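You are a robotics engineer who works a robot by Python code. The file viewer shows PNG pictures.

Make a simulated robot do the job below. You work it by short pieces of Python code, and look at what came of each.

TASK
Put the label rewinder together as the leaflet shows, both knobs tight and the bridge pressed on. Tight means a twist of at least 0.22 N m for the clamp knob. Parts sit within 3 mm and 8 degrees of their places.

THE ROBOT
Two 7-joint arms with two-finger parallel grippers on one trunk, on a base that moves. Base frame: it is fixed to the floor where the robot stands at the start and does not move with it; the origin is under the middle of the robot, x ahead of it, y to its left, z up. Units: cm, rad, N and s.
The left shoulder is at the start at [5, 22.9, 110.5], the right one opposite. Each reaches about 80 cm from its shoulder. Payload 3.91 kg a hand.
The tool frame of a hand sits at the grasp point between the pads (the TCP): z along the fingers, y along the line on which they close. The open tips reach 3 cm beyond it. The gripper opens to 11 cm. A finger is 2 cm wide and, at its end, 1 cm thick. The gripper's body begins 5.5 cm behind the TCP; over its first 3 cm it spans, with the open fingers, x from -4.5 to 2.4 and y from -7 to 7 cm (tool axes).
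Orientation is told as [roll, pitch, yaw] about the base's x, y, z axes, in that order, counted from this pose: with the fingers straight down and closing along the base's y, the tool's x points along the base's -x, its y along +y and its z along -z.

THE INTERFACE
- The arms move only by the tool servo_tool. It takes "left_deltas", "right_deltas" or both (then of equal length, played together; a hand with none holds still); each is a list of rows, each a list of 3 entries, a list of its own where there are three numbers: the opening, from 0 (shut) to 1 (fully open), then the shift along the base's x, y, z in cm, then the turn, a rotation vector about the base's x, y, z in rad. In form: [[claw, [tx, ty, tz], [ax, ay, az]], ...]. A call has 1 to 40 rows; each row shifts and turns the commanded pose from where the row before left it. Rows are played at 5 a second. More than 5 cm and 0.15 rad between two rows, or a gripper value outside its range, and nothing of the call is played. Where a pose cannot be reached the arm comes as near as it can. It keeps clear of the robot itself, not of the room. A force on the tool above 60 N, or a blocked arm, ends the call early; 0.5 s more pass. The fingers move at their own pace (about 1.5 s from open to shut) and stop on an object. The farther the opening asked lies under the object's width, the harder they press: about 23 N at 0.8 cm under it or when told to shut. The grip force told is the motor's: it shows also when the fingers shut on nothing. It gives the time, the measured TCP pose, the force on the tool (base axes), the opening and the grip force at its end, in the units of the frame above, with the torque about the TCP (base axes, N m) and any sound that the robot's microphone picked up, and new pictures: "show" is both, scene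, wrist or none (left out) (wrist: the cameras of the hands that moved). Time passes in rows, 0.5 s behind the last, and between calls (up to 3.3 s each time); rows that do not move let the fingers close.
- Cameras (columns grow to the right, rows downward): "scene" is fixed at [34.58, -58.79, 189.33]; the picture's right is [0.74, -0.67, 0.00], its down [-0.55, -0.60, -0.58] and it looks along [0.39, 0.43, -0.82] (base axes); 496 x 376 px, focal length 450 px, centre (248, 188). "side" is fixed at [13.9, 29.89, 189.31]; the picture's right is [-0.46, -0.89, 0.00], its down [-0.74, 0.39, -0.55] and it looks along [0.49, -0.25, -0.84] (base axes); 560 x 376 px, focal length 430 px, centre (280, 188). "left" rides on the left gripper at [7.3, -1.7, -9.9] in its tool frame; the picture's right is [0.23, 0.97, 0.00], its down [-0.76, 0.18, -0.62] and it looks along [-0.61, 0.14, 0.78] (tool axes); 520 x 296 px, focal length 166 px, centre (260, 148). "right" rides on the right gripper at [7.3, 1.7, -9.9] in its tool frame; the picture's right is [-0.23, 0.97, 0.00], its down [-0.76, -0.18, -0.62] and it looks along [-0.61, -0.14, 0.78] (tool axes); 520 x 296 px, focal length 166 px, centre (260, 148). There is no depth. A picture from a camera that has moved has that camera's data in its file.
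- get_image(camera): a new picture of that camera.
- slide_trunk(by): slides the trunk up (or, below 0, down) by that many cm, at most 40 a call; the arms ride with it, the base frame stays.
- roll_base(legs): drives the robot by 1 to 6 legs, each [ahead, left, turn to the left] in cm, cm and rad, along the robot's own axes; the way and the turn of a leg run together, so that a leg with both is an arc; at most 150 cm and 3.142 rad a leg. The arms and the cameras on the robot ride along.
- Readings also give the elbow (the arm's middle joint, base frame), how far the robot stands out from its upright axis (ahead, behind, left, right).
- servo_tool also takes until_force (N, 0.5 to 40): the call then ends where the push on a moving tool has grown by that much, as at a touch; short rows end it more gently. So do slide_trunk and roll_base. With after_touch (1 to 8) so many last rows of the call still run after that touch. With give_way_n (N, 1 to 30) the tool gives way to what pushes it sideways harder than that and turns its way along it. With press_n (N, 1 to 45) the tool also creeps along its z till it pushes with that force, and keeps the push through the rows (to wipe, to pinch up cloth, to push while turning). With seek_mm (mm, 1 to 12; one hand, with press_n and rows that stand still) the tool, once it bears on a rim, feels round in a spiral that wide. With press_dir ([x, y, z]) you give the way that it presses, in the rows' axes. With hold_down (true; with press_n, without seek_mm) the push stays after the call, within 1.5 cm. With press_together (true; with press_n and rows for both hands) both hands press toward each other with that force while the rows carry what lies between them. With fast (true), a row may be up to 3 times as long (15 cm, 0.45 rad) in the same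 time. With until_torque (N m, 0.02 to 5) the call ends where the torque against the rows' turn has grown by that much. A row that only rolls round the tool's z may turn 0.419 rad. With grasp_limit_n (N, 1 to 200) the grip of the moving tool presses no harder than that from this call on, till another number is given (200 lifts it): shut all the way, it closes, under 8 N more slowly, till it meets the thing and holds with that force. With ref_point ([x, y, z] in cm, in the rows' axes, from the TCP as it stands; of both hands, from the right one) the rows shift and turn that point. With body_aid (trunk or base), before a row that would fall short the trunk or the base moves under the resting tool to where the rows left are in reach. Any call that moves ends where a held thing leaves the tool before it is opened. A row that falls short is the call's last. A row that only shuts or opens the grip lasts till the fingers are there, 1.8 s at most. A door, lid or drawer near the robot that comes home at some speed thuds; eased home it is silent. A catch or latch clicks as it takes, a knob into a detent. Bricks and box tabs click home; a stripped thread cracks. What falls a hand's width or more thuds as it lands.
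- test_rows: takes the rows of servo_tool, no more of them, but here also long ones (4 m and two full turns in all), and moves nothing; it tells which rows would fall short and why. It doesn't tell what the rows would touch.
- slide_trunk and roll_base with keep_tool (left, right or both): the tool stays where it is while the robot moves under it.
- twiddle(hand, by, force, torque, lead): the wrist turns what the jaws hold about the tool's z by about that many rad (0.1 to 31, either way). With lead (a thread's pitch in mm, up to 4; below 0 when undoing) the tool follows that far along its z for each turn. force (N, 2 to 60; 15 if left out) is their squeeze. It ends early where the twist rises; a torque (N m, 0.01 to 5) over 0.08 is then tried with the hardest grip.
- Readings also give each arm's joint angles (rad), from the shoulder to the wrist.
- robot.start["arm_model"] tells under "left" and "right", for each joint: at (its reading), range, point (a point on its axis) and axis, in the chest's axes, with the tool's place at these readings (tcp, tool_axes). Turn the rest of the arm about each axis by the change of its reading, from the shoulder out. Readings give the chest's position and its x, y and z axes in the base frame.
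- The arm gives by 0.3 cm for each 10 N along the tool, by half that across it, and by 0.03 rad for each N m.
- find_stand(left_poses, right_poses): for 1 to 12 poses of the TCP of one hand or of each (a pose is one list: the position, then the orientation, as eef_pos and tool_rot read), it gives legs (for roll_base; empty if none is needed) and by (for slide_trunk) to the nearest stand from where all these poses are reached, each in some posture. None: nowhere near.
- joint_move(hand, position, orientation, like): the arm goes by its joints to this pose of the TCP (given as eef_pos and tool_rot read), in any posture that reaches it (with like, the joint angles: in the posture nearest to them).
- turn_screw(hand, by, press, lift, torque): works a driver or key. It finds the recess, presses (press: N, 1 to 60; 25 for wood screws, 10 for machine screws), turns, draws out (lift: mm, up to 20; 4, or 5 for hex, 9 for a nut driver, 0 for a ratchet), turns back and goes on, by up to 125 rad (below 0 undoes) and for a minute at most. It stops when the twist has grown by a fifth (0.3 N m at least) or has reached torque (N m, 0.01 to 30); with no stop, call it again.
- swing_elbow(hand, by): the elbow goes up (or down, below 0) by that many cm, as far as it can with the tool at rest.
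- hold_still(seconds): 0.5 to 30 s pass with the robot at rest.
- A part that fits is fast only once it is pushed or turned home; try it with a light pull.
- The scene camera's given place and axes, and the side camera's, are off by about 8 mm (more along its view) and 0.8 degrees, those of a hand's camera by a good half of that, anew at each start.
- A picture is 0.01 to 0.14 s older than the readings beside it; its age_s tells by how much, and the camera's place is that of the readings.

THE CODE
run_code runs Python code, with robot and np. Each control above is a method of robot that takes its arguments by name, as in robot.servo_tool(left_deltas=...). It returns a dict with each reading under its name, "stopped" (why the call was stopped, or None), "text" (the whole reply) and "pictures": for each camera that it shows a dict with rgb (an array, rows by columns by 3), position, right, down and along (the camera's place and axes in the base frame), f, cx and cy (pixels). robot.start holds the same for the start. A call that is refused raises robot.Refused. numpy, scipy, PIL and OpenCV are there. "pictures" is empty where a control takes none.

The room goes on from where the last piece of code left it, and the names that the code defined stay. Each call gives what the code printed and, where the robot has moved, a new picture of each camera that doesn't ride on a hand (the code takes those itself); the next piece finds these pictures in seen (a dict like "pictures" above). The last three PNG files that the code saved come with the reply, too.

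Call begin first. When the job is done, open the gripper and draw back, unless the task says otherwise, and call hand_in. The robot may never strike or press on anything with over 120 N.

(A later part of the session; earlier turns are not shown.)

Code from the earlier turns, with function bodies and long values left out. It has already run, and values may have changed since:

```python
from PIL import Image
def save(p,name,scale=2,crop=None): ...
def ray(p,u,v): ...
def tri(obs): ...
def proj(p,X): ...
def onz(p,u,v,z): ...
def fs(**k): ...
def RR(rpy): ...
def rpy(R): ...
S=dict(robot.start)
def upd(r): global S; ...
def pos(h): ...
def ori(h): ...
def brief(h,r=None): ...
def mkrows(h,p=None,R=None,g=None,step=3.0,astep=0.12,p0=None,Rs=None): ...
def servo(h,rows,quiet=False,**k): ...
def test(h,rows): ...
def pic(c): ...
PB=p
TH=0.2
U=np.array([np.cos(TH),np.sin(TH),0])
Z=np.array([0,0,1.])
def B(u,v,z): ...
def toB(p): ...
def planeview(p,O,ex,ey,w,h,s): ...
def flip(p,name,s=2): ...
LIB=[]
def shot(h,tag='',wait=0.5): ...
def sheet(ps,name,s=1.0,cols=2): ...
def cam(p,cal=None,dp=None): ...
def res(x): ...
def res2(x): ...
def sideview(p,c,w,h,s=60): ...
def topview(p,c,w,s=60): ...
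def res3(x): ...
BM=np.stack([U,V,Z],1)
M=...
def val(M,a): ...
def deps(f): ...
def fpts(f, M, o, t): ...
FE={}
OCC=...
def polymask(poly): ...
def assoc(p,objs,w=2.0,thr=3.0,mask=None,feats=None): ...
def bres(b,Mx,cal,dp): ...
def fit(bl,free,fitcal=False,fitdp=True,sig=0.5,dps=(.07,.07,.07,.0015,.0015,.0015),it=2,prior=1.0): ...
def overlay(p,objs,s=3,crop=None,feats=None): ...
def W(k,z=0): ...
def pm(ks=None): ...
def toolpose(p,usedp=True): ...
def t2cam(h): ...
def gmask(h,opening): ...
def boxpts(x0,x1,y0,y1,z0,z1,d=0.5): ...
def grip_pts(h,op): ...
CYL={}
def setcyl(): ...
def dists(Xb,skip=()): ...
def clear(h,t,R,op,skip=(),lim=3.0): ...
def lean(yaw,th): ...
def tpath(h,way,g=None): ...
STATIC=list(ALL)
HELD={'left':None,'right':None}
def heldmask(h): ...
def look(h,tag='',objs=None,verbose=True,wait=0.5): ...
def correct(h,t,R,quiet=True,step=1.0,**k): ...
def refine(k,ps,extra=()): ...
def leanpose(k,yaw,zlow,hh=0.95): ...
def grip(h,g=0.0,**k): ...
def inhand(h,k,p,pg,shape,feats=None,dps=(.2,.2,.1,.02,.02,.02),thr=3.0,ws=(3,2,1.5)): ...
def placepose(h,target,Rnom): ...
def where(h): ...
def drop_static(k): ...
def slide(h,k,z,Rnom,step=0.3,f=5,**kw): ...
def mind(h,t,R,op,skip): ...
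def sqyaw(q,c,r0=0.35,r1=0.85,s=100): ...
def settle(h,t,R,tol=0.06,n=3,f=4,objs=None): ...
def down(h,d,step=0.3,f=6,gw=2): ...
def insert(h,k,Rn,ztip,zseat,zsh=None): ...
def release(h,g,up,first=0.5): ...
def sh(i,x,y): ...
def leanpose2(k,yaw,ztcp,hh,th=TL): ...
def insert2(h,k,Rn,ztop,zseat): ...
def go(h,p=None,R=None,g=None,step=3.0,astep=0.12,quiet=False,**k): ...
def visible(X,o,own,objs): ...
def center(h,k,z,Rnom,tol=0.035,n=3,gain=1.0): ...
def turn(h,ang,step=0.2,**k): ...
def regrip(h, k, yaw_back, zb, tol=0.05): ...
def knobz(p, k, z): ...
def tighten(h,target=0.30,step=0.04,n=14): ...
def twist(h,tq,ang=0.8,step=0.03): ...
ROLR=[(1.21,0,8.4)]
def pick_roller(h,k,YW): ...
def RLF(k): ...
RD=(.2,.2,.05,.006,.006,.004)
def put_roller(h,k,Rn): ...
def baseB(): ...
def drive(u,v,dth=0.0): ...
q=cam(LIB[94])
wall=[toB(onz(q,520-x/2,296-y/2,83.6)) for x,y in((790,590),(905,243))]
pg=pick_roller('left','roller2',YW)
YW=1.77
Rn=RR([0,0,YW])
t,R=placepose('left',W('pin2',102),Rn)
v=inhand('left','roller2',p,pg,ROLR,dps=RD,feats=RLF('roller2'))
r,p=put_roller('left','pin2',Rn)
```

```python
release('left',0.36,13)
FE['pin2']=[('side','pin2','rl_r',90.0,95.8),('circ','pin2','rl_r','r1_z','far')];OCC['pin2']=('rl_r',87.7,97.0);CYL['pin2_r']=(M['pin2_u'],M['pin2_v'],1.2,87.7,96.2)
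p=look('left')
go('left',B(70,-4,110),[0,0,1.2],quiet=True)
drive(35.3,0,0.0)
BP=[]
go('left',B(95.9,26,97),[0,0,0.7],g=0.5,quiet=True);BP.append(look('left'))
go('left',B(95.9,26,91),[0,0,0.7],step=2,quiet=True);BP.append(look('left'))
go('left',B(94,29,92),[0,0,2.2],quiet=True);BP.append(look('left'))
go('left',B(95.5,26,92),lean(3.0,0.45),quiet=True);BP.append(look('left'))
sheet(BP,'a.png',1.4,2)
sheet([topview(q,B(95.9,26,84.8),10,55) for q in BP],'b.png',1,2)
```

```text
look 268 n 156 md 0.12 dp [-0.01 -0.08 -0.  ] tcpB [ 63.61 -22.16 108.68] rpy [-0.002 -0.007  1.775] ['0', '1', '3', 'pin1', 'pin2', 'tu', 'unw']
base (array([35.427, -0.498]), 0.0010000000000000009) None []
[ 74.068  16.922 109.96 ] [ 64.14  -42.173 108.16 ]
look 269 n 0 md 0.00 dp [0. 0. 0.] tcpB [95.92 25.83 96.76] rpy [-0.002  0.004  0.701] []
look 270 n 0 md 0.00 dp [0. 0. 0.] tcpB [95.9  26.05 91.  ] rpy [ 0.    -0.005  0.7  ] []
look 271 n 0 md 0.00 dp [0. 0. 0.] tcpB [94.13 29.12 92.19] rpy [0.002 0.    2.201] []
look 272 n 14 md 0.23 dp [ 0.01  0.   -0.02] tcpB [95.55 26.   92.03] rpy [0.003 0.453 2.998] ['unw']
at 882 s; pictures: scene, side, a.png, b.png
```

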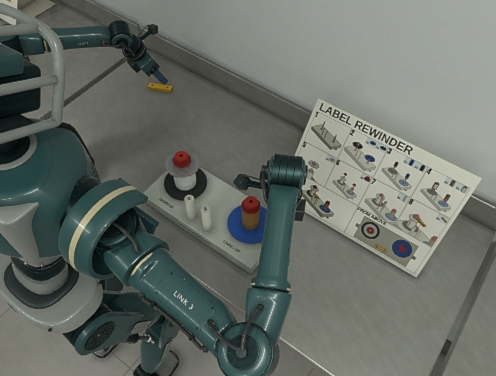

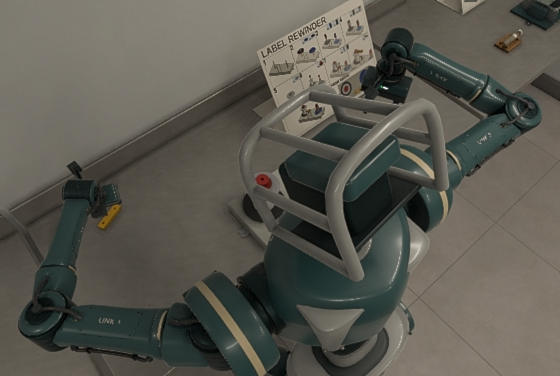

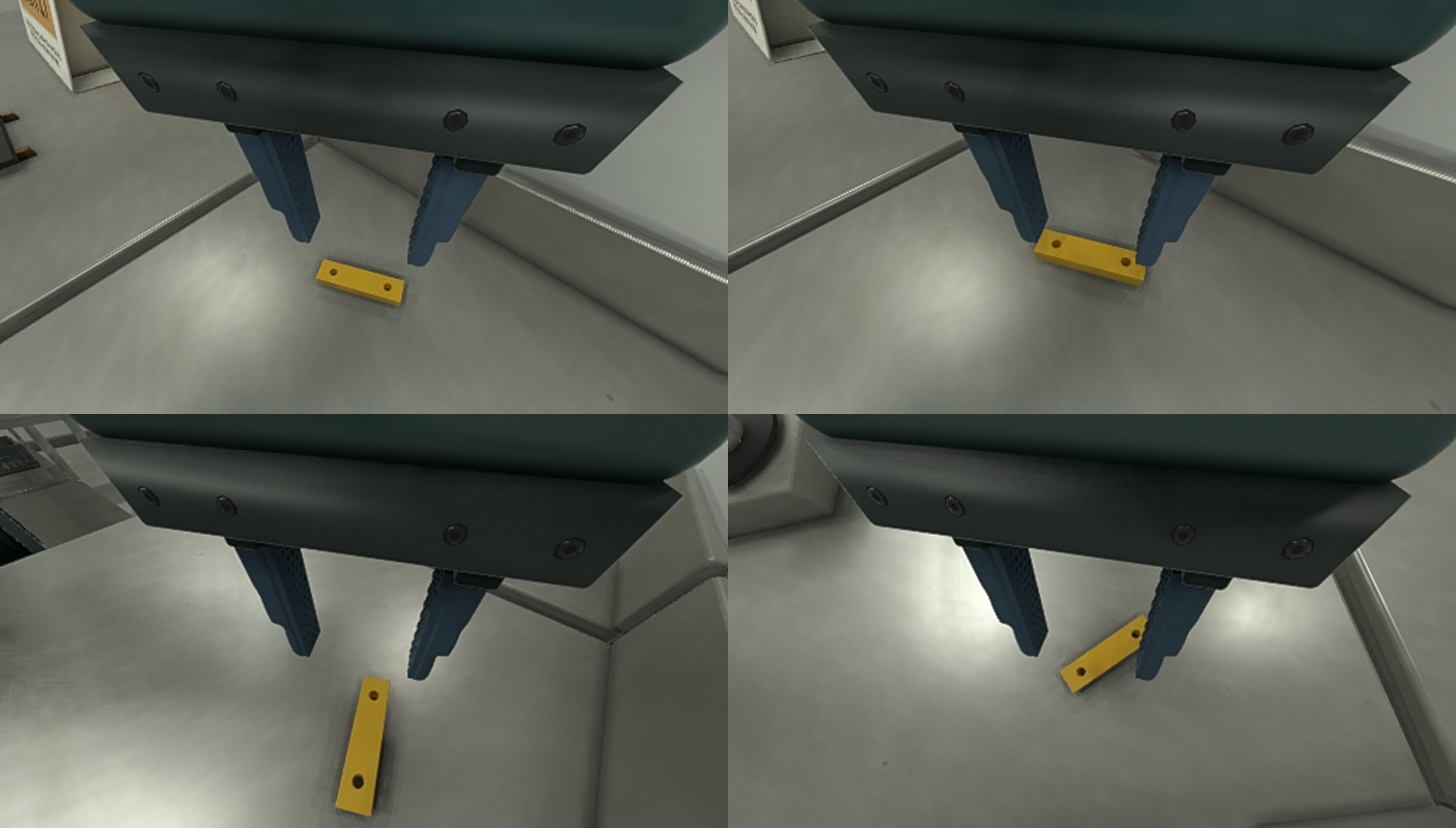

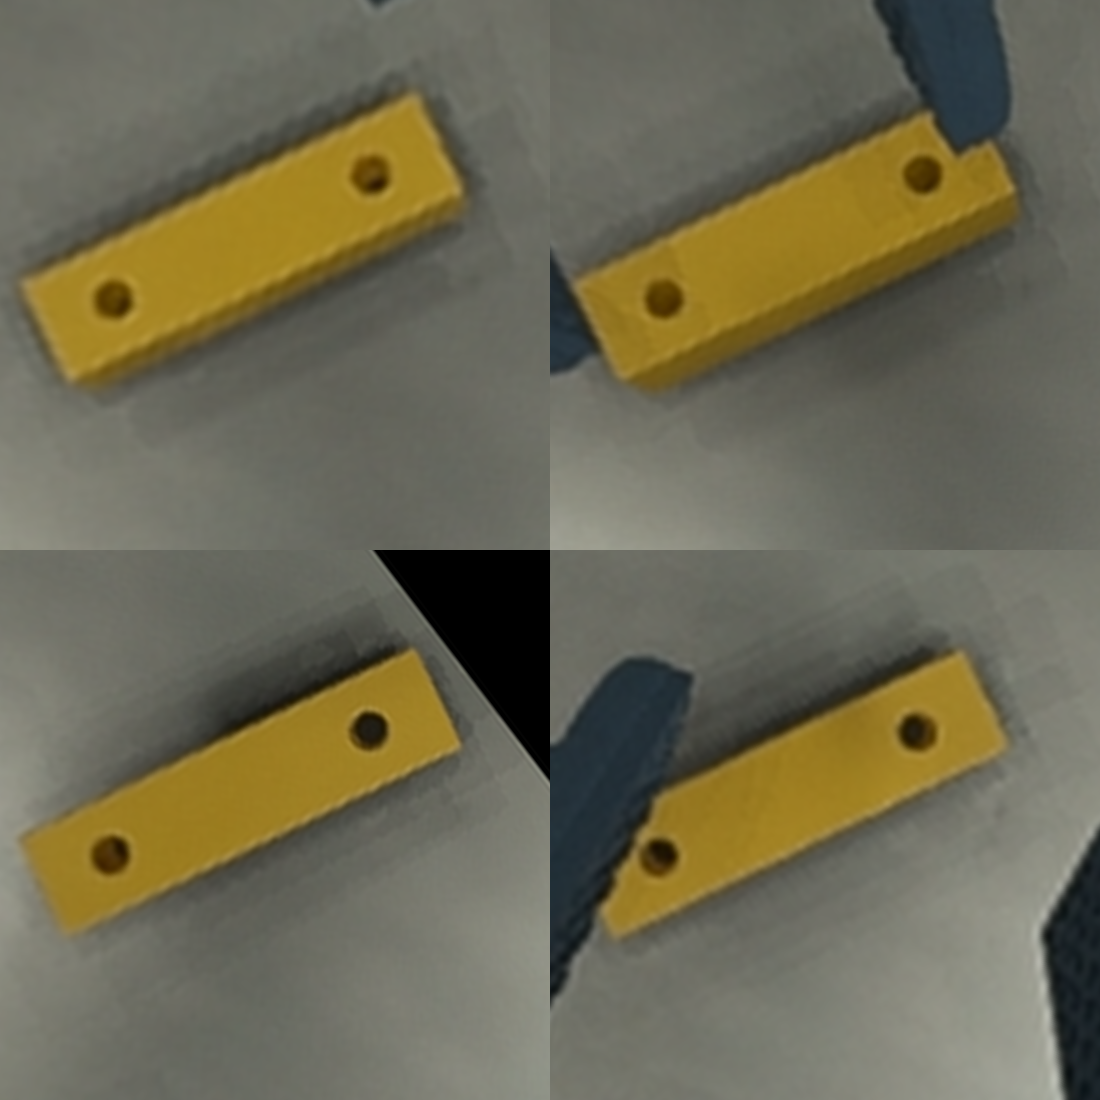

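```python
_fp=fpts
def fpts(f,M,o,t):
    if f[0]=='ocirc':
        y=M[f[4]];c=np.array([M[f[1]+'_u'],M[f[1]+'_v']])+f[5]*np.array([np.cos(y),np.sin(y)]);a=2*np.pi*t;r=val(M,f[2])
        return np.stack([c[0]+r*np.cos(a),c[1]+r*np.sin(a),np.full_like(t,val(M,f[3]))],1)
    return _fp(f,M,o,t)
M.update(bridge_u=96.6,bridge_v=26.62,bridge_yaw=2.02,br_z=84.8,br_a=4.0,br_b=1.0,br_h=0.32)
FE['bridge']=[('ocirc','bridge','br_h','br_z','bridge_yaw',2.6),('ocirc','bridge','br_h','br_z','bridge_yaw',-2.6),('rect','bridge','br_a','br_z','bridge_yaw','br_b')]
STATIC.append('bridge')
ps=BP+[LIB[i] for i in(108,109,110,112)]
for w in(3,2,1.5):
    bl=sum([assoc(p,['bridge'],w) for p in ps],[])+sum([assoc(p,p['objs'],w) for p in ps[4:]],[]);r_=fit(bl,['bridge_u','bridge_v','bridge_yaw','br_z','br_h']+(['br_a','br_b'] if w<3 else []),dps=(.045,.045,.045,.0015,.0015,.0015))
print(r_[:2]);pm(['bridge_u','bridge_v','bridge_yaw','br_z','br_h','br_a','br_b'])
YW=M['bridge_yaw']+TH
t=W('bridge',86.78)
go('left',t+[0,0,4],[0,0,YW],g=0.38,step=2,quiet=True);p2=look('left')
p=settle('left',t+[0,0,0.6],[0,0,YW],tol=0.1,n=1)
p=settle('left',t,[0,0,YW],tol=0.06,n=2,f=3)
grip('left',0.0,grasp_limit_n=200,quiet=True);grip('left',0.0);pg=look('left',objs=[])
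sheet([overlay(q,['bridge'],4,(170,110,350,270)) for q in(p2,pg)],'a.png',1,2)
```

```text
(762, 0.11891790473646724)
{'bridge_u': 96.52, 'bridge_v': 26.583, 'bridge_yaw': 2.02, 'br_z': 84.882, 'br_h': 0.331, 'br_a': 3.99, 'br_b': 1.005}
look 273 n 60 md 0.13 dp [0.02 0.03 0.05] tcpB [96.4  26.57 90.84] rpy [ 0.    -0.001  2.222] ['bridge']
settle err [ 0.103 -0.012 -0.032] rpy [-0.    -0.002  2.222] md
settle err [-0.024  0.032 -0.   ] rpy [ 0.    -0.001  2.214] md
left t 888.6 pos [89.32, 45.23, 86.78] rot [-0.001, -0.003, 2.213] F [0.3, -0.5, 0.4] T [0.03, -0.01, 0.0] open 1.9 gf 22.8 stop None
    left joints allow a turn about the tool's z of: [2.094, -3.665]
look 276 n 0 md 0.00 dp [0. 0. 0.] tcpB [96.55 26.64 86.79] rpy [-0.    -0.002  2.214] []
at 889 s; pictures: scene, side, a.png
```

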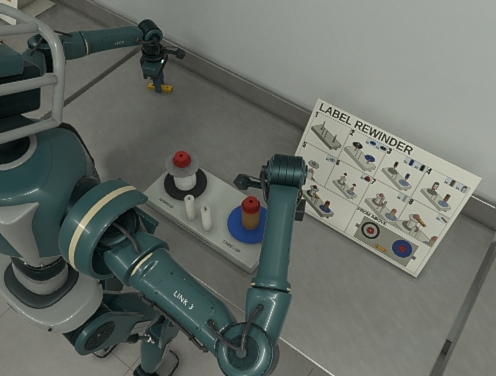

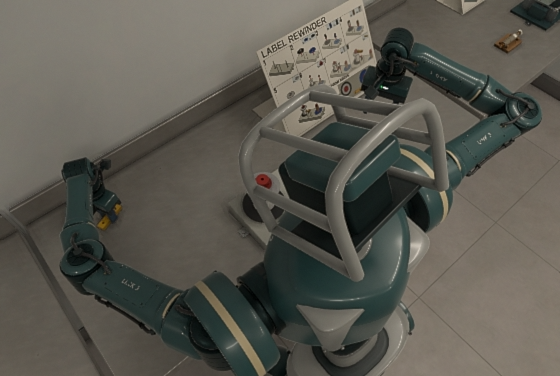

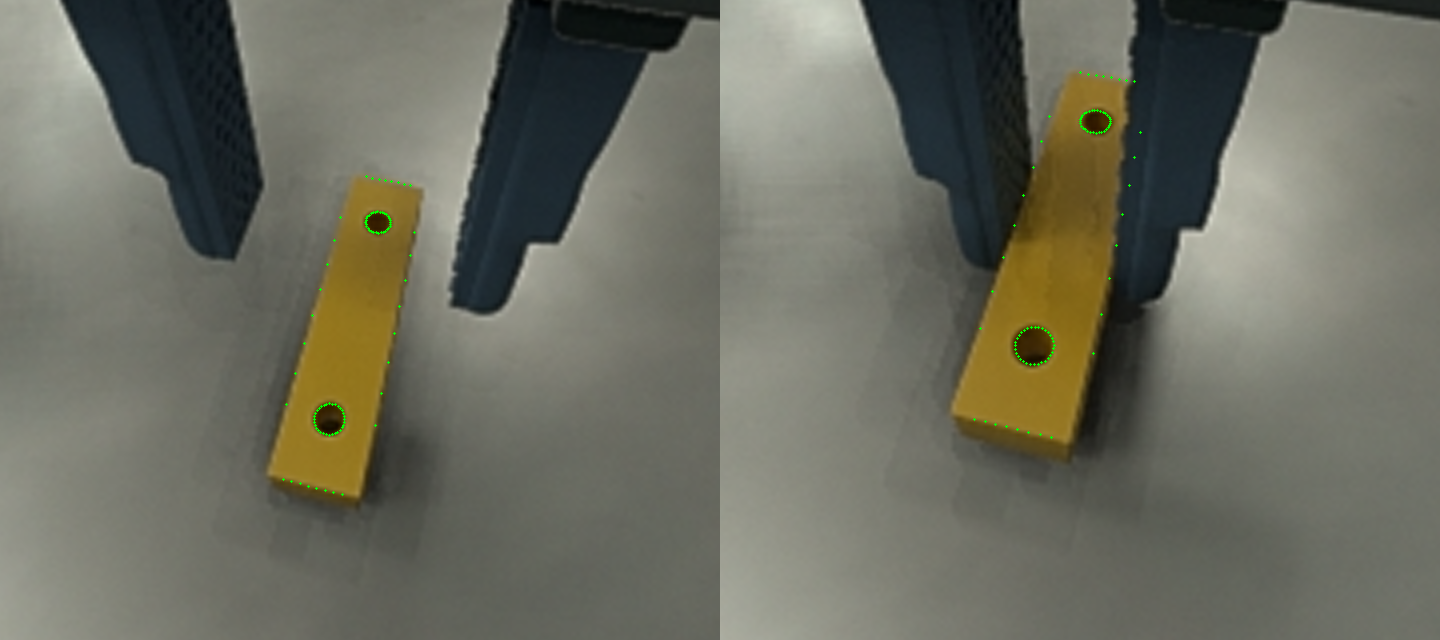

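```python
drop_static('bridge');BRG=[(4.1,0,1.3)];BD=(.2,.2,.05,.006,.006,.02)
inhand('left','bridge',pg,pg,BRG,dps=BD);print(HELD['left']['e'])
servo('left',[[0,[0,0,0.5],[0,0,0]]]*4+[[0,(2*Z-0.5*U).tolist(),[0,0,0]]]*9,quiet=True)
go('left',B(76,16,108),[0,0,1.9],step=2,quiet=True)
drive(31,-20,0.0)
M['pm_u']=(M['pin1_u']+M['pin2_u'])/2;M['pm_v']=(M['pin1_v']+M['pin2_v'])/2
PY=np.arctan2(M['pin1_v']-M['pin2_v'],M['pin1_u']-M['pin2_u']);print(PY)
p=look('left');v=inhand('left','bridge',p,pg,BRG,dps=BD);e=HELD['left']['e'];print(e)
def bridgeR():
    R=RR([0,0,PY+TH]);e=(R@HELD['left']['e'])@BM;return RR([0,0,PY+TH+PY-np.arctan2(e[1],e[0])])
Rn=bridgeR();t,R=placepose('left',W('pm',100),Rn)
go('left',t+[0,0,4.5],R,step=2,quiet=True)
go('left',t,R,step=1.5,quiet=True);p=look('left');v=inhand('left','bridge',p,pg,BRG,dps=BD);print(where('left'),M['pm_u'],M['pm_v'])
print(clear('left',W('pm',99.4),Rn,3.5,lim=3.5))
sheet([overlay(p,STATIC,2),overlay(v,['bridge'],2)],'a.png',1,1)
```

```text
inhand bridge n 38 md 0.12 dp [-0.026  0.009 -0.01   0.     0.001  0.018] o [0.065 0.03  3.183] a [-0.002  0.    -1.   ]
[-1.    -0.012  0.002]
base (array([ 30.319, -19.104]), -0.008000000000000007) None []
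[ 71.682  -3.154 108.1  ] [ 59.487 -61.555 108.11 ]
1.5878096529617483
look 277 n 68 md 0.14 dp [ 0.01  0.01 -0.01] tcpB [ 71.72  -3.14 108.12] rpy [-0.001  0.003  1.899] ['0', '1', 'unw']
inhand bridge n 38 md 0.13 dp [-0.039  0.004 -0.012  0.     0.     0.015] o [0.069 0.016 3.181] a [-0.002  0.    -1.   ]
[-1.    -0.009  0.002]
look 278 n 83 md 0.10 dp [-0.02 -0.03 -0.01] tcpB [ 63.43 -19.25 103.24] rpy [ 0.002 -0.003  1.797] ['0', '1', 'pin2', 'tu', 'unw']
inhand bridge n 36 md 0.14 dp [-0.038  0.005 -0.019  0.001  0.001  0.013] o [0.069 0.018 3.174] a [-0.003  0.    -1.   ]
(array([ 63.405, -19.313, 100.07 ]), array([0.002, 0.   , 1.   ]), 1.59) 63.38445515500571 -19.368547866156675
[(1.17, 'fing', 'pin1_r'), (1.17, 'fing', 'pin2_r'), (2.05, 'fing', 'pin1'), (2.05, 'fing', 'pin2')]
at 903 s; pictures: scene, side, a.png
```

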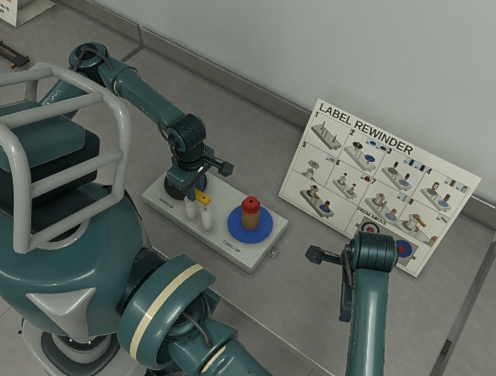

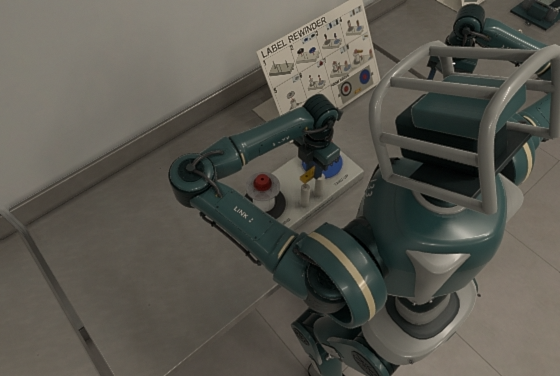

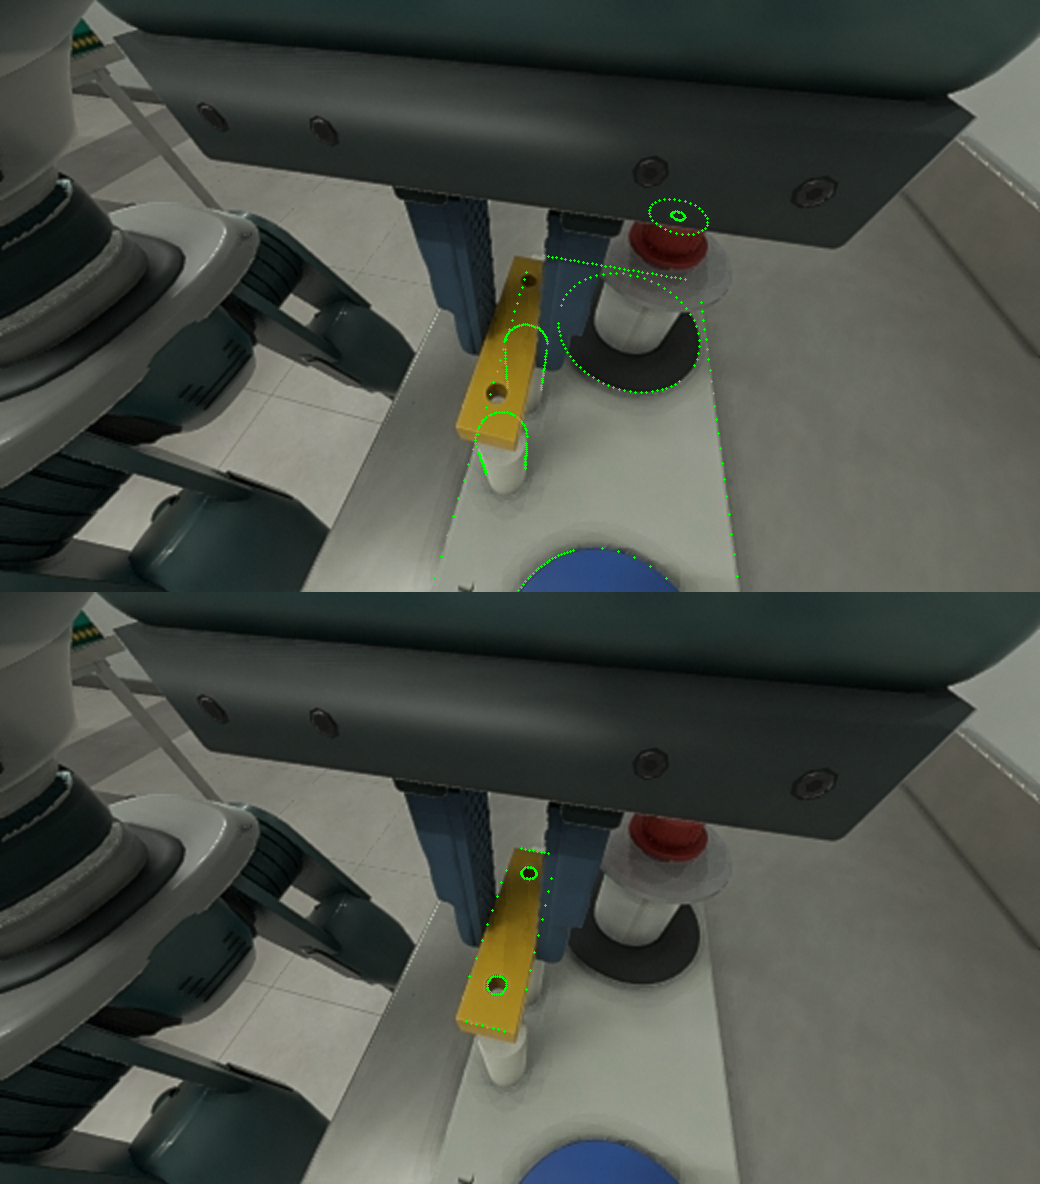

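```python
Rn=bridgeR()
p=center('left','pm',97.95,Rn,tol=0.05,n=5)
r,p=down('left',1.6,0.08,f=4,gw=0)
v=inhand('left','bridge',p,pg,BRG,dps=(.2,.2,.1,.02,.02,.02));print(where('left'))
sheet([overlay(p,[],5,(190,110,330,250))],'a.png',1,1)
```

```text
center err [-0.007 -0.132] z 97.93 axis [0.002 0.001] yaw 1.589 [-0.2, 0.2, 0.3]
center err [ 0.021 -0.074] z 97.95 axis [0.003 0.001] yaw 1.59 [0.5, -0.2, 0.0]
center err [-0.044 -0.013] z 97.89 axis [ 0.001 -0.001] yaw 1.59 [0.3, 0.1, -0.1]
down -> (array([ 63.402, -19.356,  96.237]), array([ 0.002, -0.001,  1.   ]), 1.59) F [1.1, -0.4, 0.4] T [-0.01, -0.01, 0.02]
inhand bridge n 30 md 0.09 dp [-0.044  0.007 -0.02   0.004  0.004  0.01 ] o [0.079 0.014 3.172] a [-0.007  0.001 -1.   ]
(array([ 63.407, -19.365,  96.239]), array([0.001, 0.003, 1.   ]), 1.594)
at 913 s; pictures: scene, side, a.png
```

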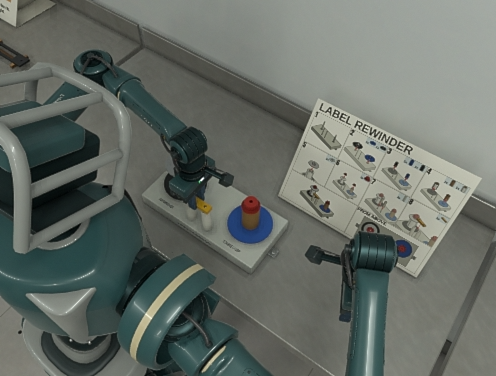

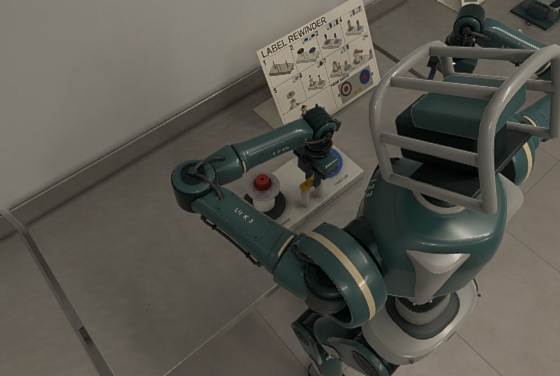

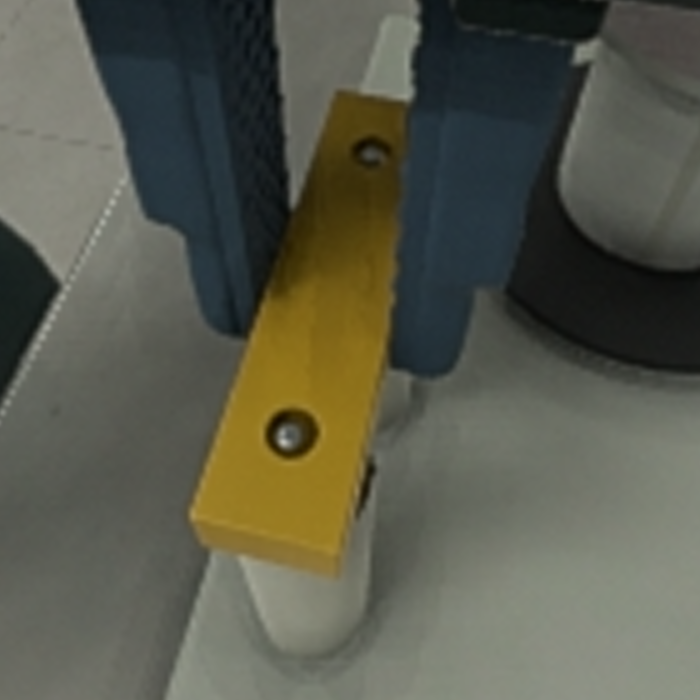

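```python
r=servo('left',[[0,[0,0,0],[0,0,0]]]*14,press_n=20);p=look('left');print(where('left'),S['left_wrist_force'])
v=inhand('left','bridge',p,pg,BRG,dps=(.2,.2,.2,.02,.02,.02));print(where('left'))
sheet([overlay(p,[],5,(190,110,330,250))],'a.png',1,1)
```

```text
left t 915.8 pos [65.93, -6.36, 99.37] rot [-0.009, 0.0, 1.797] F [1.1, 0.9, 19.1] T [0.09, 0.06, -0.02] open 1.9 gf 23.0 stop None
    left joints allow a turn about the tool's z of: [3.142, -2.793] | heard: snap
look 283 n 81 md 0.12 dp [-0.02  0.01 -0.  ] tcpB [ 63.4  -19.31  99.41] rpy [-0.009  0.001  1.795] ['0', '1', 'tu', 'unw']
(array([ 63.412, -19.388,  96.234]), array([-0.01 ,  0.008,  1.   ]), 1.591) [0.4, 0.3, 20.6]
inhand bridge n 35 md 0.14 dp [-0.076  0.014 -0.094  0.006  0.005  0.01 ] o [ 0.105 -0.007  3.098] a [-0.009  0.    -1.   ]
(array([ 63.433, -19.414,  96.309]), array([-0.009,  0.011,  1.   ]), 1.591)
at 916 s; pictures: scene, side, a.png
```

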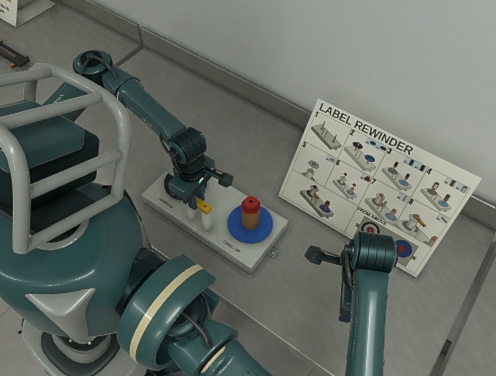

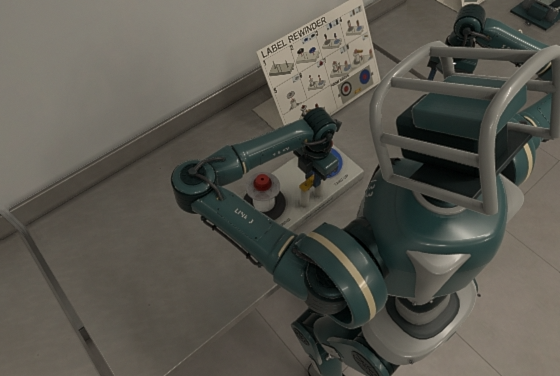

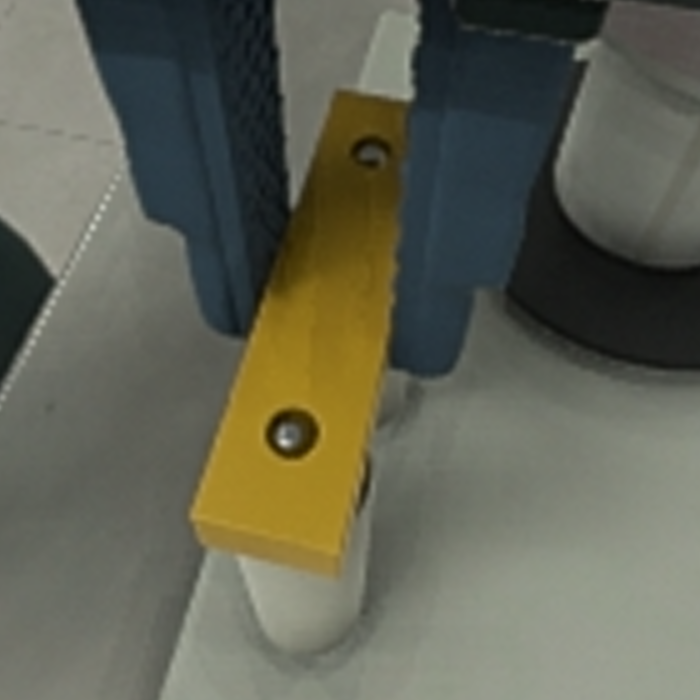

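```python
for i in range(14):
    d=0.2 if S['left_wrist_force'][2]>8 else 0.06
    r=servo('left',[[0,[0,0,d],[0,0,0]]]+[[0,[0,0,0],[0,0,0]]]*3,quiet=True);F=r['left_mean force']
    print(i,S['left_eef_pos'],F,[l for l in r['text'].split('\n') if 'heard' in l])
    if F[2]<-2.8: break
p=look('left');v=inhand('left','bridge',p,pg,BRG,dps=(.2,.2,.2,.02,.02,.02));print(where('left'))
```

```text
0 [65.93, -6.37, 99.38] [0.39, 0.46, 15.07] []
1 [65.93, -6.37, 99.38] [0.99, -0.33, 10.87] []
2 [65.94, -6.37, 99.38] [0.05, -2.88, 6.16] []
3 [65.93, -6.38, 99.4] [0.99, -1.48, 4.18] []
4 [65.93, -6.38, 99.4] [1.76, -1.3, 4.51] []
5 [66.06, -6.33, 99.54] [1.15, -2.13, 3.03] []
6 [66.06, -6.33, 99.54] [1.72, -1.65, 3.24] []
7 [66.06, -6.33, 99.54] [1.75, -1.8, 2.12] []
8 [66.06, -6.33, 99.54] [1.88, -2.15, -0.33] []
9 [66.06, -6.33, 99.54] [2.15, -1.62, -0.24] []
10 [66.06, -6.33, 99.54] [1.77, -2.17, -2.28] []
11 [66.06, -6.33, 99.54] [1.01, -4.18, -2.21] []
12 [66.06, -6.33, 99.55] [1.04, -4.31, -4.91] []
look 284 n 78 md 0.13 dp [-0.03 -0.01 -0.01] tcpB [ 63.4  -19.35  99.51] rpy [-0.003  0.001  1.795] ['0', '1', 'tu', 'unw']
inhand bridge n 36 md 0.12 dp [-0.062  0.028 -0.094  0.005  0.006  0.005] o [0.108 0.011 3.098] a [-0.009  0.002 -1.   ]
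(array([ 63.406, -19.463,  96.41 ]), array([-0.005,  0.01 ,  1.   ]), 1.596)
at 929 s; pictures: scene, side
```

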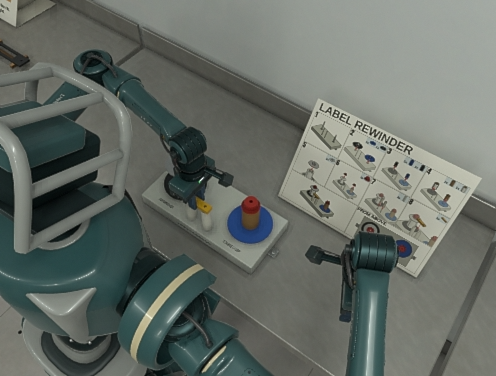

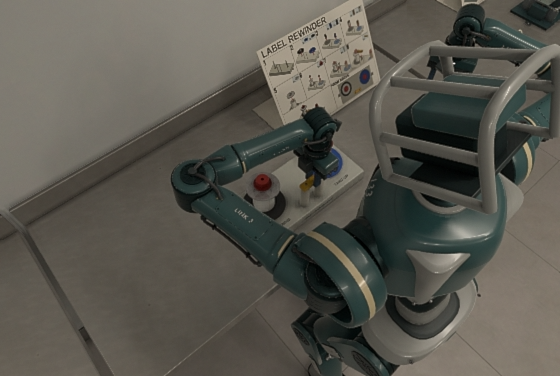

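```python
servo('left',[[0,[0,0,-0.1],[0,0,0]]]*2+[[0,[0,0,0],[0,0,0]]]*2)
release('left',0.36,9)
CYL['bridge_on']=(M['pm_u'],M['pm_v'],4.1,96.2,97.7)
top=look('left')
go('left',B(66,10,110),[0,0,1.0],g=1.0,quiet=True)
# low views: left hand from the left side, right hand from the right side
tl=B(68,6,103.5);Rl=lean(-0.9,-0.85)
print(clear('left',tl,Rl,11,lim=6),tpath('left',[(B(68,10,108),lean(-0.3,-0.3)),(tl,Rl)]))
tr=B(66,-43,102.5);Rr=lean(1.2,-0.85)
print(clear('right',tr,Rr,11,lim=6),tpath('right',[(B(64,-50,108),lean(0.3,-0.4)),(tr,Rr)]))
sheet([overlay(top,[],2)],'a.png',1,1)
```

```text
left t 929.4 pos [66.06, -6.33, 99.54] rot [-0.004, 0.001, 1.796] F [1.2, -2.2, 0.3] T [-0.03, -0.06, -0.01] open 1.9 gf 22.8 stop None
    left joints allow a turn about the tool's z of: [3.142, -2.793]
look 285 n 122 md 0.12 dp [0.02 0.   0.01] tcpB [ 63.41 -19.19 108.52] rpy [-0.002 -0.002  1.795] ['0', '1', '3', 'pin1', 'pin2', 'tu', 'unw']
[] (5, 'left hand would fall short: row 4, 5 (row 4: joint 7 at its end (1 is at the shoulder); short by 1.2 cm and 0.175 rad; another posture of the arm reaches the last pose; with body_aid the robot looks for a place from which the rows are in reach)')
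[] (5, 'right hand would fall short: row 5 (row 5: joint 4, 7 at its end (1 is at the shoulder); short by 3.2 cm and 0.349 rad; another posture of the arm reaches the last pose; with body_aid the robot looks for a place from which the rows are in reach)')
at 937 s; pictures: scene, side, a.png
```

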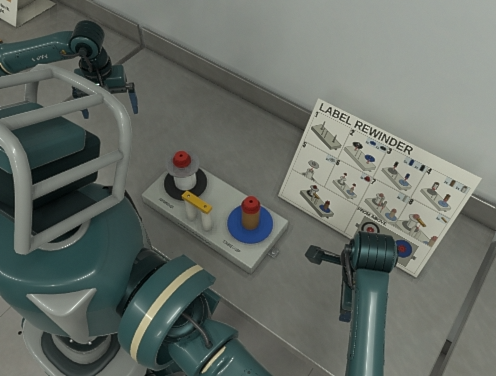

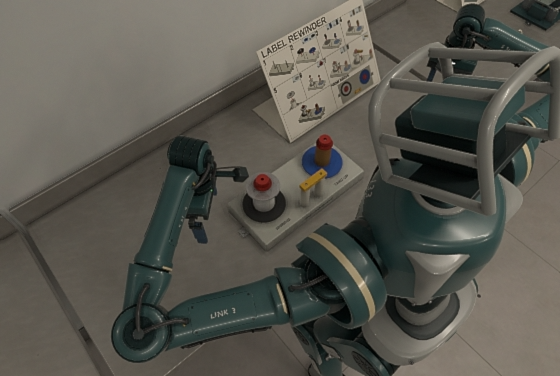

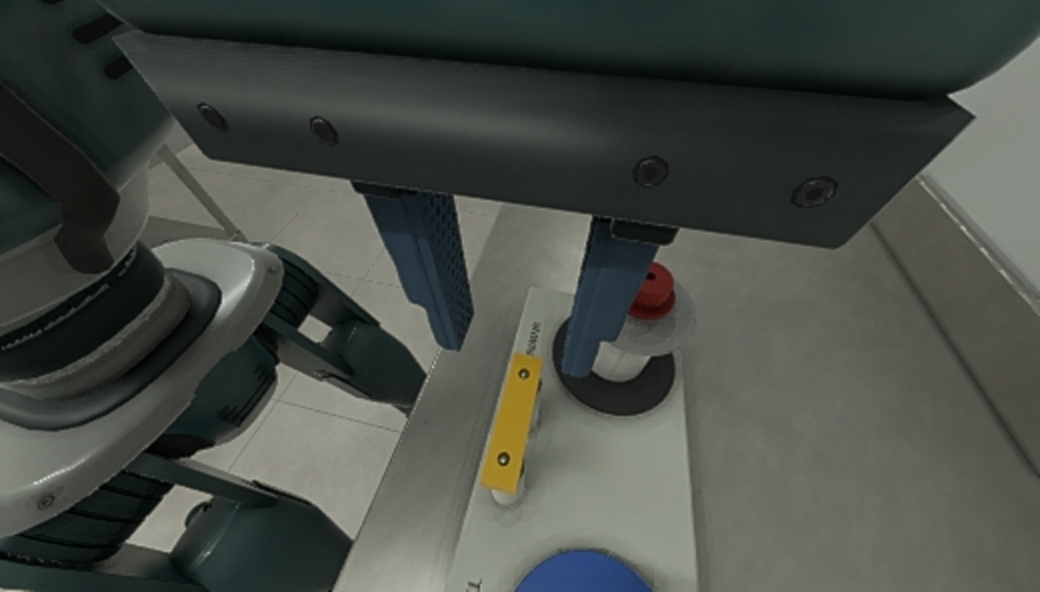

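```python
q=cam(LIB[30]);print(LIB[30]['tag'])
for nm,(x,y) in dict(boxA=(1265,570),boxB=(1183,482),trolley=(1323,612)).items(): print(nm,toB(onz(q,520-x/3,296-y/3,0)))
q=PB
for nm,(x,y) in dict(boxA=(457,305),boxB=(533,309)).items(): print(nm,toB(onz(q,x/2,y/2,0)))
print(S['stands out'],baseB())
```

```text
hip
boxA [-71.174  -9.838   0.   ]
boxB [-68.981 -35.955   0.   ]
trolley [-76.313   1.42    0.   ]
boxA [-69.742  -8.955   0.   ]
boxB [-68.051 -46.4     0.   ]
[41.1, 29.5, 58.0, 60.0] (array([ 30.333, -19.087]), -0.008000000000000007)
at 937 s; pictures: none, as the robot has not moved
```

```python
go('left',B(66,10,110),[0,0,0.4],quiet=True)
drive(10,-19,0.0)
views=[]
for h,tt,R,via in(('left',B(56.5,-3,97.5),lean(-0.05,-0.9),B(50,2,104)),('right',B(57,-33,96.5),lean(0.45,-0.9),B(48,-42,104))):
    c=clear(h,tt,R,11,lim=8);print(h,c[:4]);assert not c or c[0][0]>3.5
    go(h,via,R,quiet=True);go(h,tt,R,step=1.5,quiet=True,until_force=5);views.append(look(h))
    go(h,via,R,step=2,quiet=True)
sheet([overlay(q,[],4,(110,110,420,280)) for q in views],'a.png',1,1)
Image.fromarray(np.hstack([sideview(views[0],W('unw',94),13,15,45),sideview(views[1],W('pm',94),9,15,45),sideview(views[1],W('tu',94),13,15,45)])).save('b.png')
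```

```text
base (array([ 10.143, -19.575]), -0.0020000000000000018) None []
[ 45.457  10.223 110.   ] [ 39.397 -61.401 108.27 ]
left [(6.72, 'fing', 'bridge_on'), (7.48, 'fing', 'pin1_r'), (7.94, 'fing', 'plate')]
Traceback (most recent call last):
  File "code90", line 7, in <module>
    go(h,via,R,quiet=True);go(h,tt,R,step=1.5,quiet=True,until_force=5);views.append(look(h))
    ~~^^^^^^^^^^^^^^^^^^^^
  File "code53", line 5, in go
    if 'every row is in reach' not in tx: raise RuntimeError(tx)
                                          ^^^^^^^^^^^^^^^^^^^^^^
RuntimeError: left hand would fall short: row 7, 8, 9 (row 7: joint 4 at its end (1 is at the shoulder); short by 0.7 cm and 0.07 rad; the last pose is in reach with the trunk moved by 10.0 cm; with body_aid the robot looks for a place from which the rows are in reach)
at 943 s; pictures: scene, side
```

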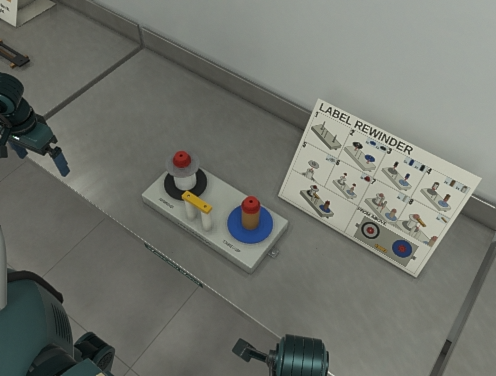

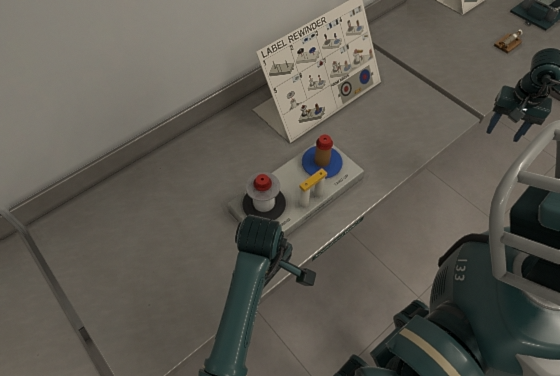

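```python
drive(2,-19.5,0.0)
views=[]
for h,tt,R,via in(('left',B(56.5,-3,97.5),lean(-0.05,-0.9),B(50,2,104)),('right',B(57,-33,96.5),lean(0.3,-0.9),B(50,-42,104))):
    c=clear(h,tt,R,11,lim=8);print(h,c[:4]);assert not c or c[0][0]>3.5
    go(h,via,R,quiet=True);go(h,tt,R,step=1.5,quiet=True,until_force=5);views.append(look(h))
    go(h,via,R,step=2,quiet=True)
    if h=='left': go(h,B(45,10,110),lean(0.2,-0.4),quiet=True)
sheet([overlay(q,[],4,(110,110,420,280)) for q in views],'a.png',1,1)
Image.fromarray(np.hstack([sideview(views[0],W('unw',94),13,15,45),sideview(views[1],W('pm',94),9,15,45),sideview(views[1],W('tu',94),13,15,45)])).save('b.png')
```

```text
base (array([  2.446, -19.494]), -0.0010000000000000009) None []
[ 37.477  10.218 110.08 ] [ 31.211 -61.466 108.11 ]
left [(6.72, 'fing', 'bridge_on'), (7.48, 'fing', 'pin1_r'), (7.94, 'fing', 'plate')]
look 286 n 236 md 0.22 dp [ 0.03 -0.03 -0.02] tcpB [56.37 -3.02 97.44] rpy [-0.001 -0.898 -0.052] ['1', '2', 'pin1', 'pin2', 'tu', 'unw']
right [(3.89, 'fing', 'bridge_on'), (4.67, 'fing', 'pin2_r'), (5.57, 'fing', 'pin2'), (6.56, 'fing', 'plate')]
look 287 n 326 md 0.14 dp [ 0.04 -0.04 -0.02] tcpB [ 56.82 -33.02  96.53] rpy [ 0.002 -0.902  0.293] ['1', '2', '3', 'pin1', 'pin2', 'tu', 'unw']
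at 967 s; pictures: scene, side, a.png, b.png
```

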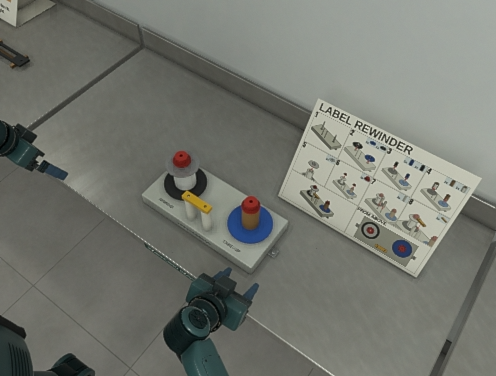

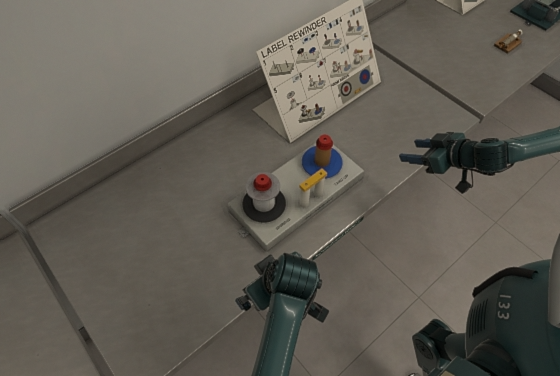

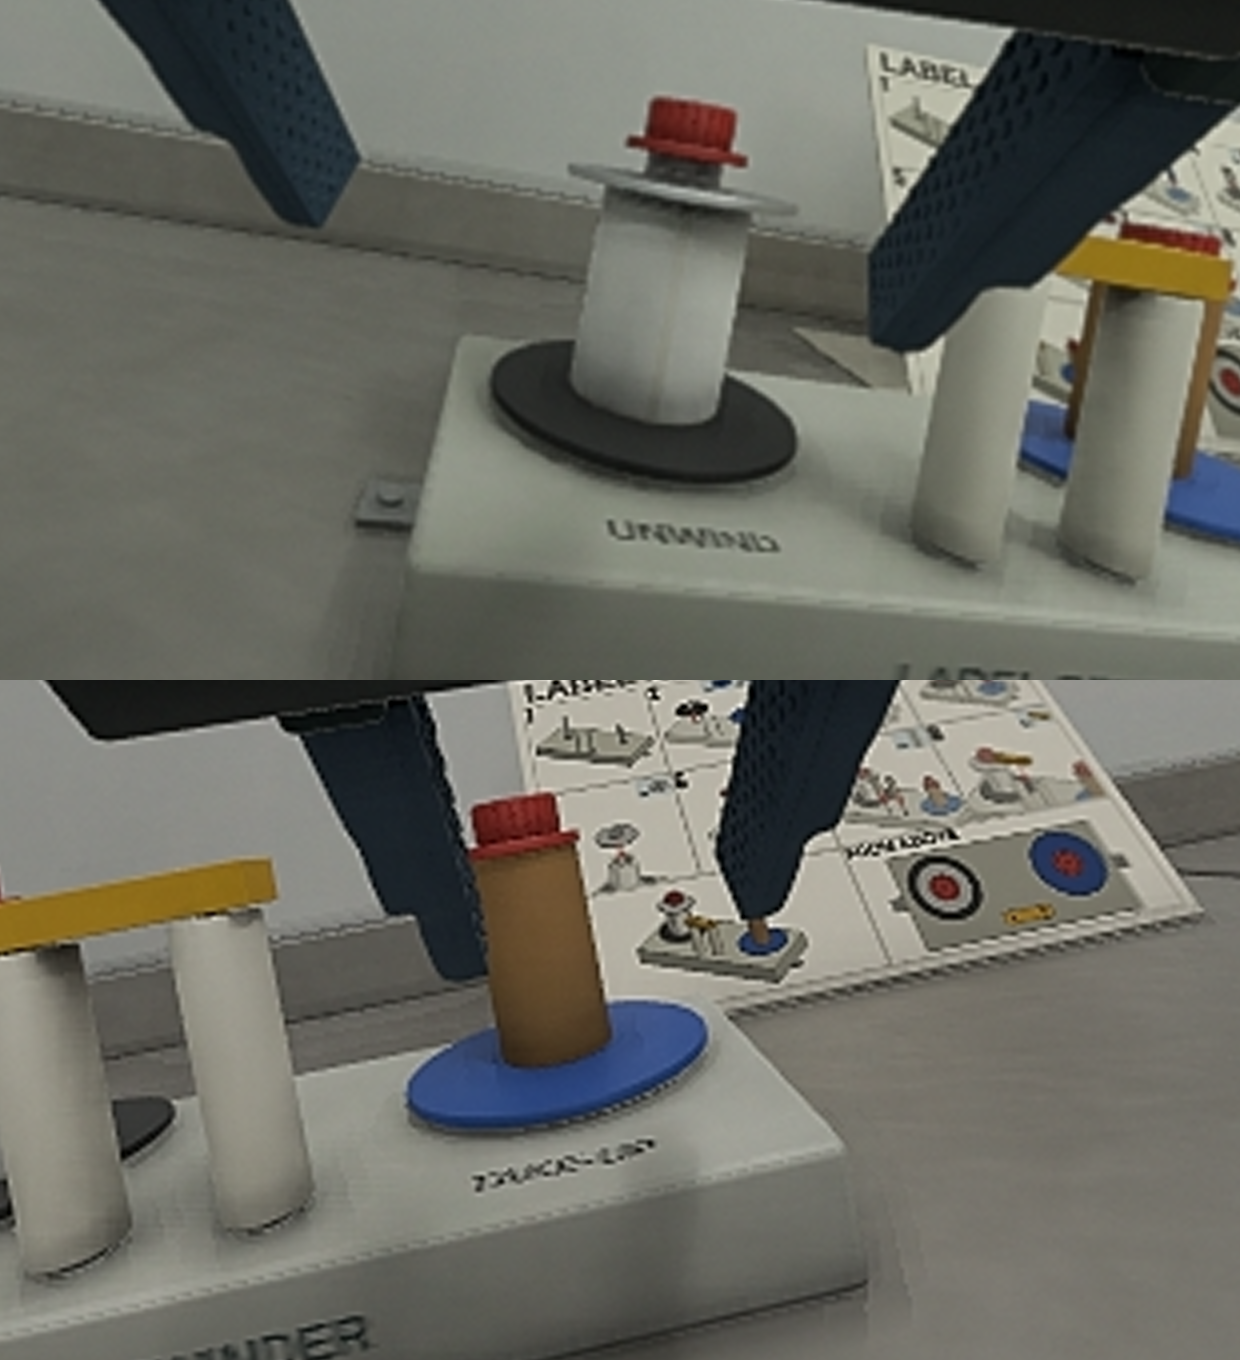

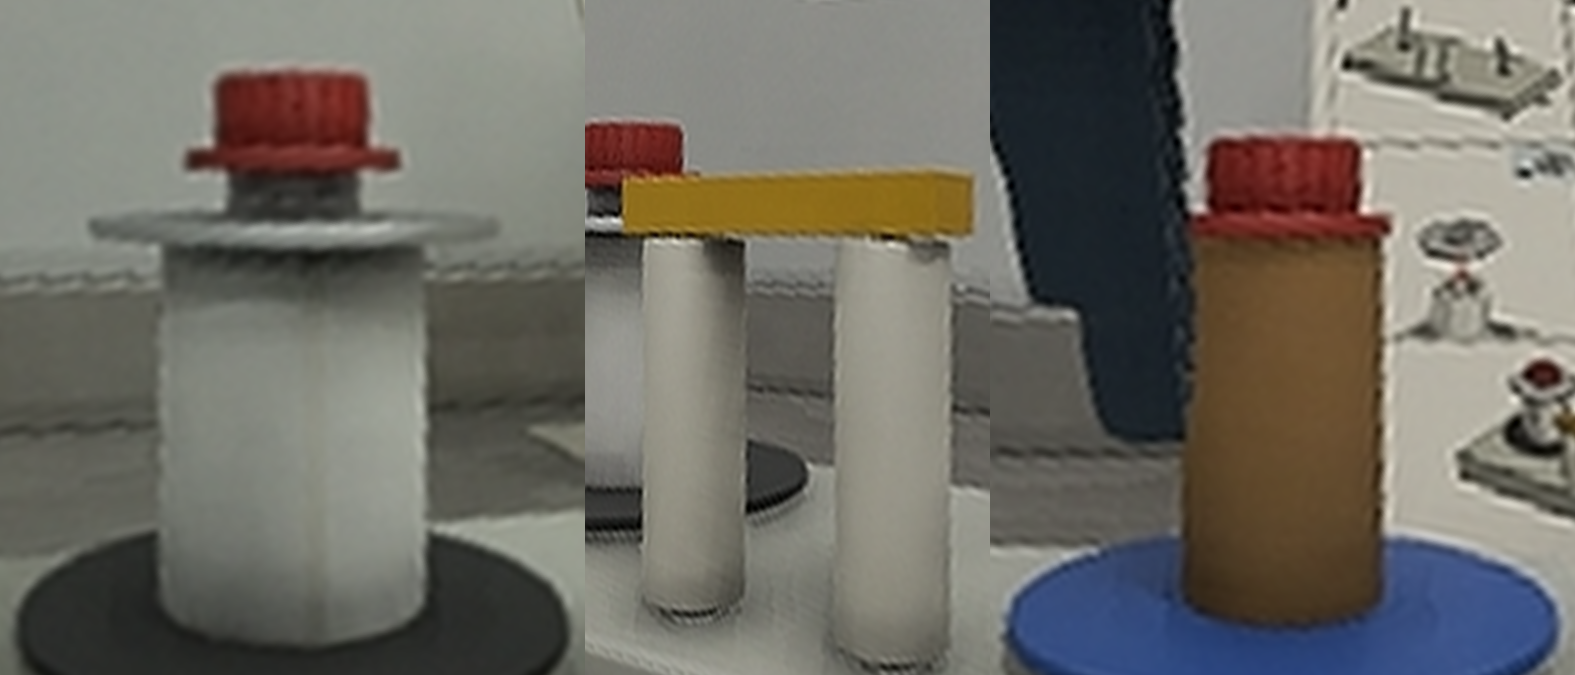

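```python
go('right',B(42,-50,112),lean(0.0,-0.3),g=1.0,quiet=True)
go('left',B(42,12,112),lean(0.3,-0.3),g=1.0,quiet=True)
brief('left');brief('right')
save(pic('scene'),'a.png',4,(120,85,490,300))
```

```text
left t 969.8 pos [38.74, 20.28, 112.07] rot [-0.003, -0.302, 0.301] F [1.0, -0.1, 0.0] T [0.0, -0.01, -0.01] open 10.99 gf 0.2 stop None
    left joints allow a turn about the tool's z of: [0.698, -5.061]
right t 969.8 pos [51.22, -40.64, 111.89] rot [0.001, -0.298, 0.0] F [-0.4, -0.2, 0.4] T [0.0, 0.02, 0.02] open 11.0 gf 0.0 stop None
    left joints allow a turn about the tool's z of: [0.698, -5.061]
at 970 s; pictures: scene, side, a.png
```

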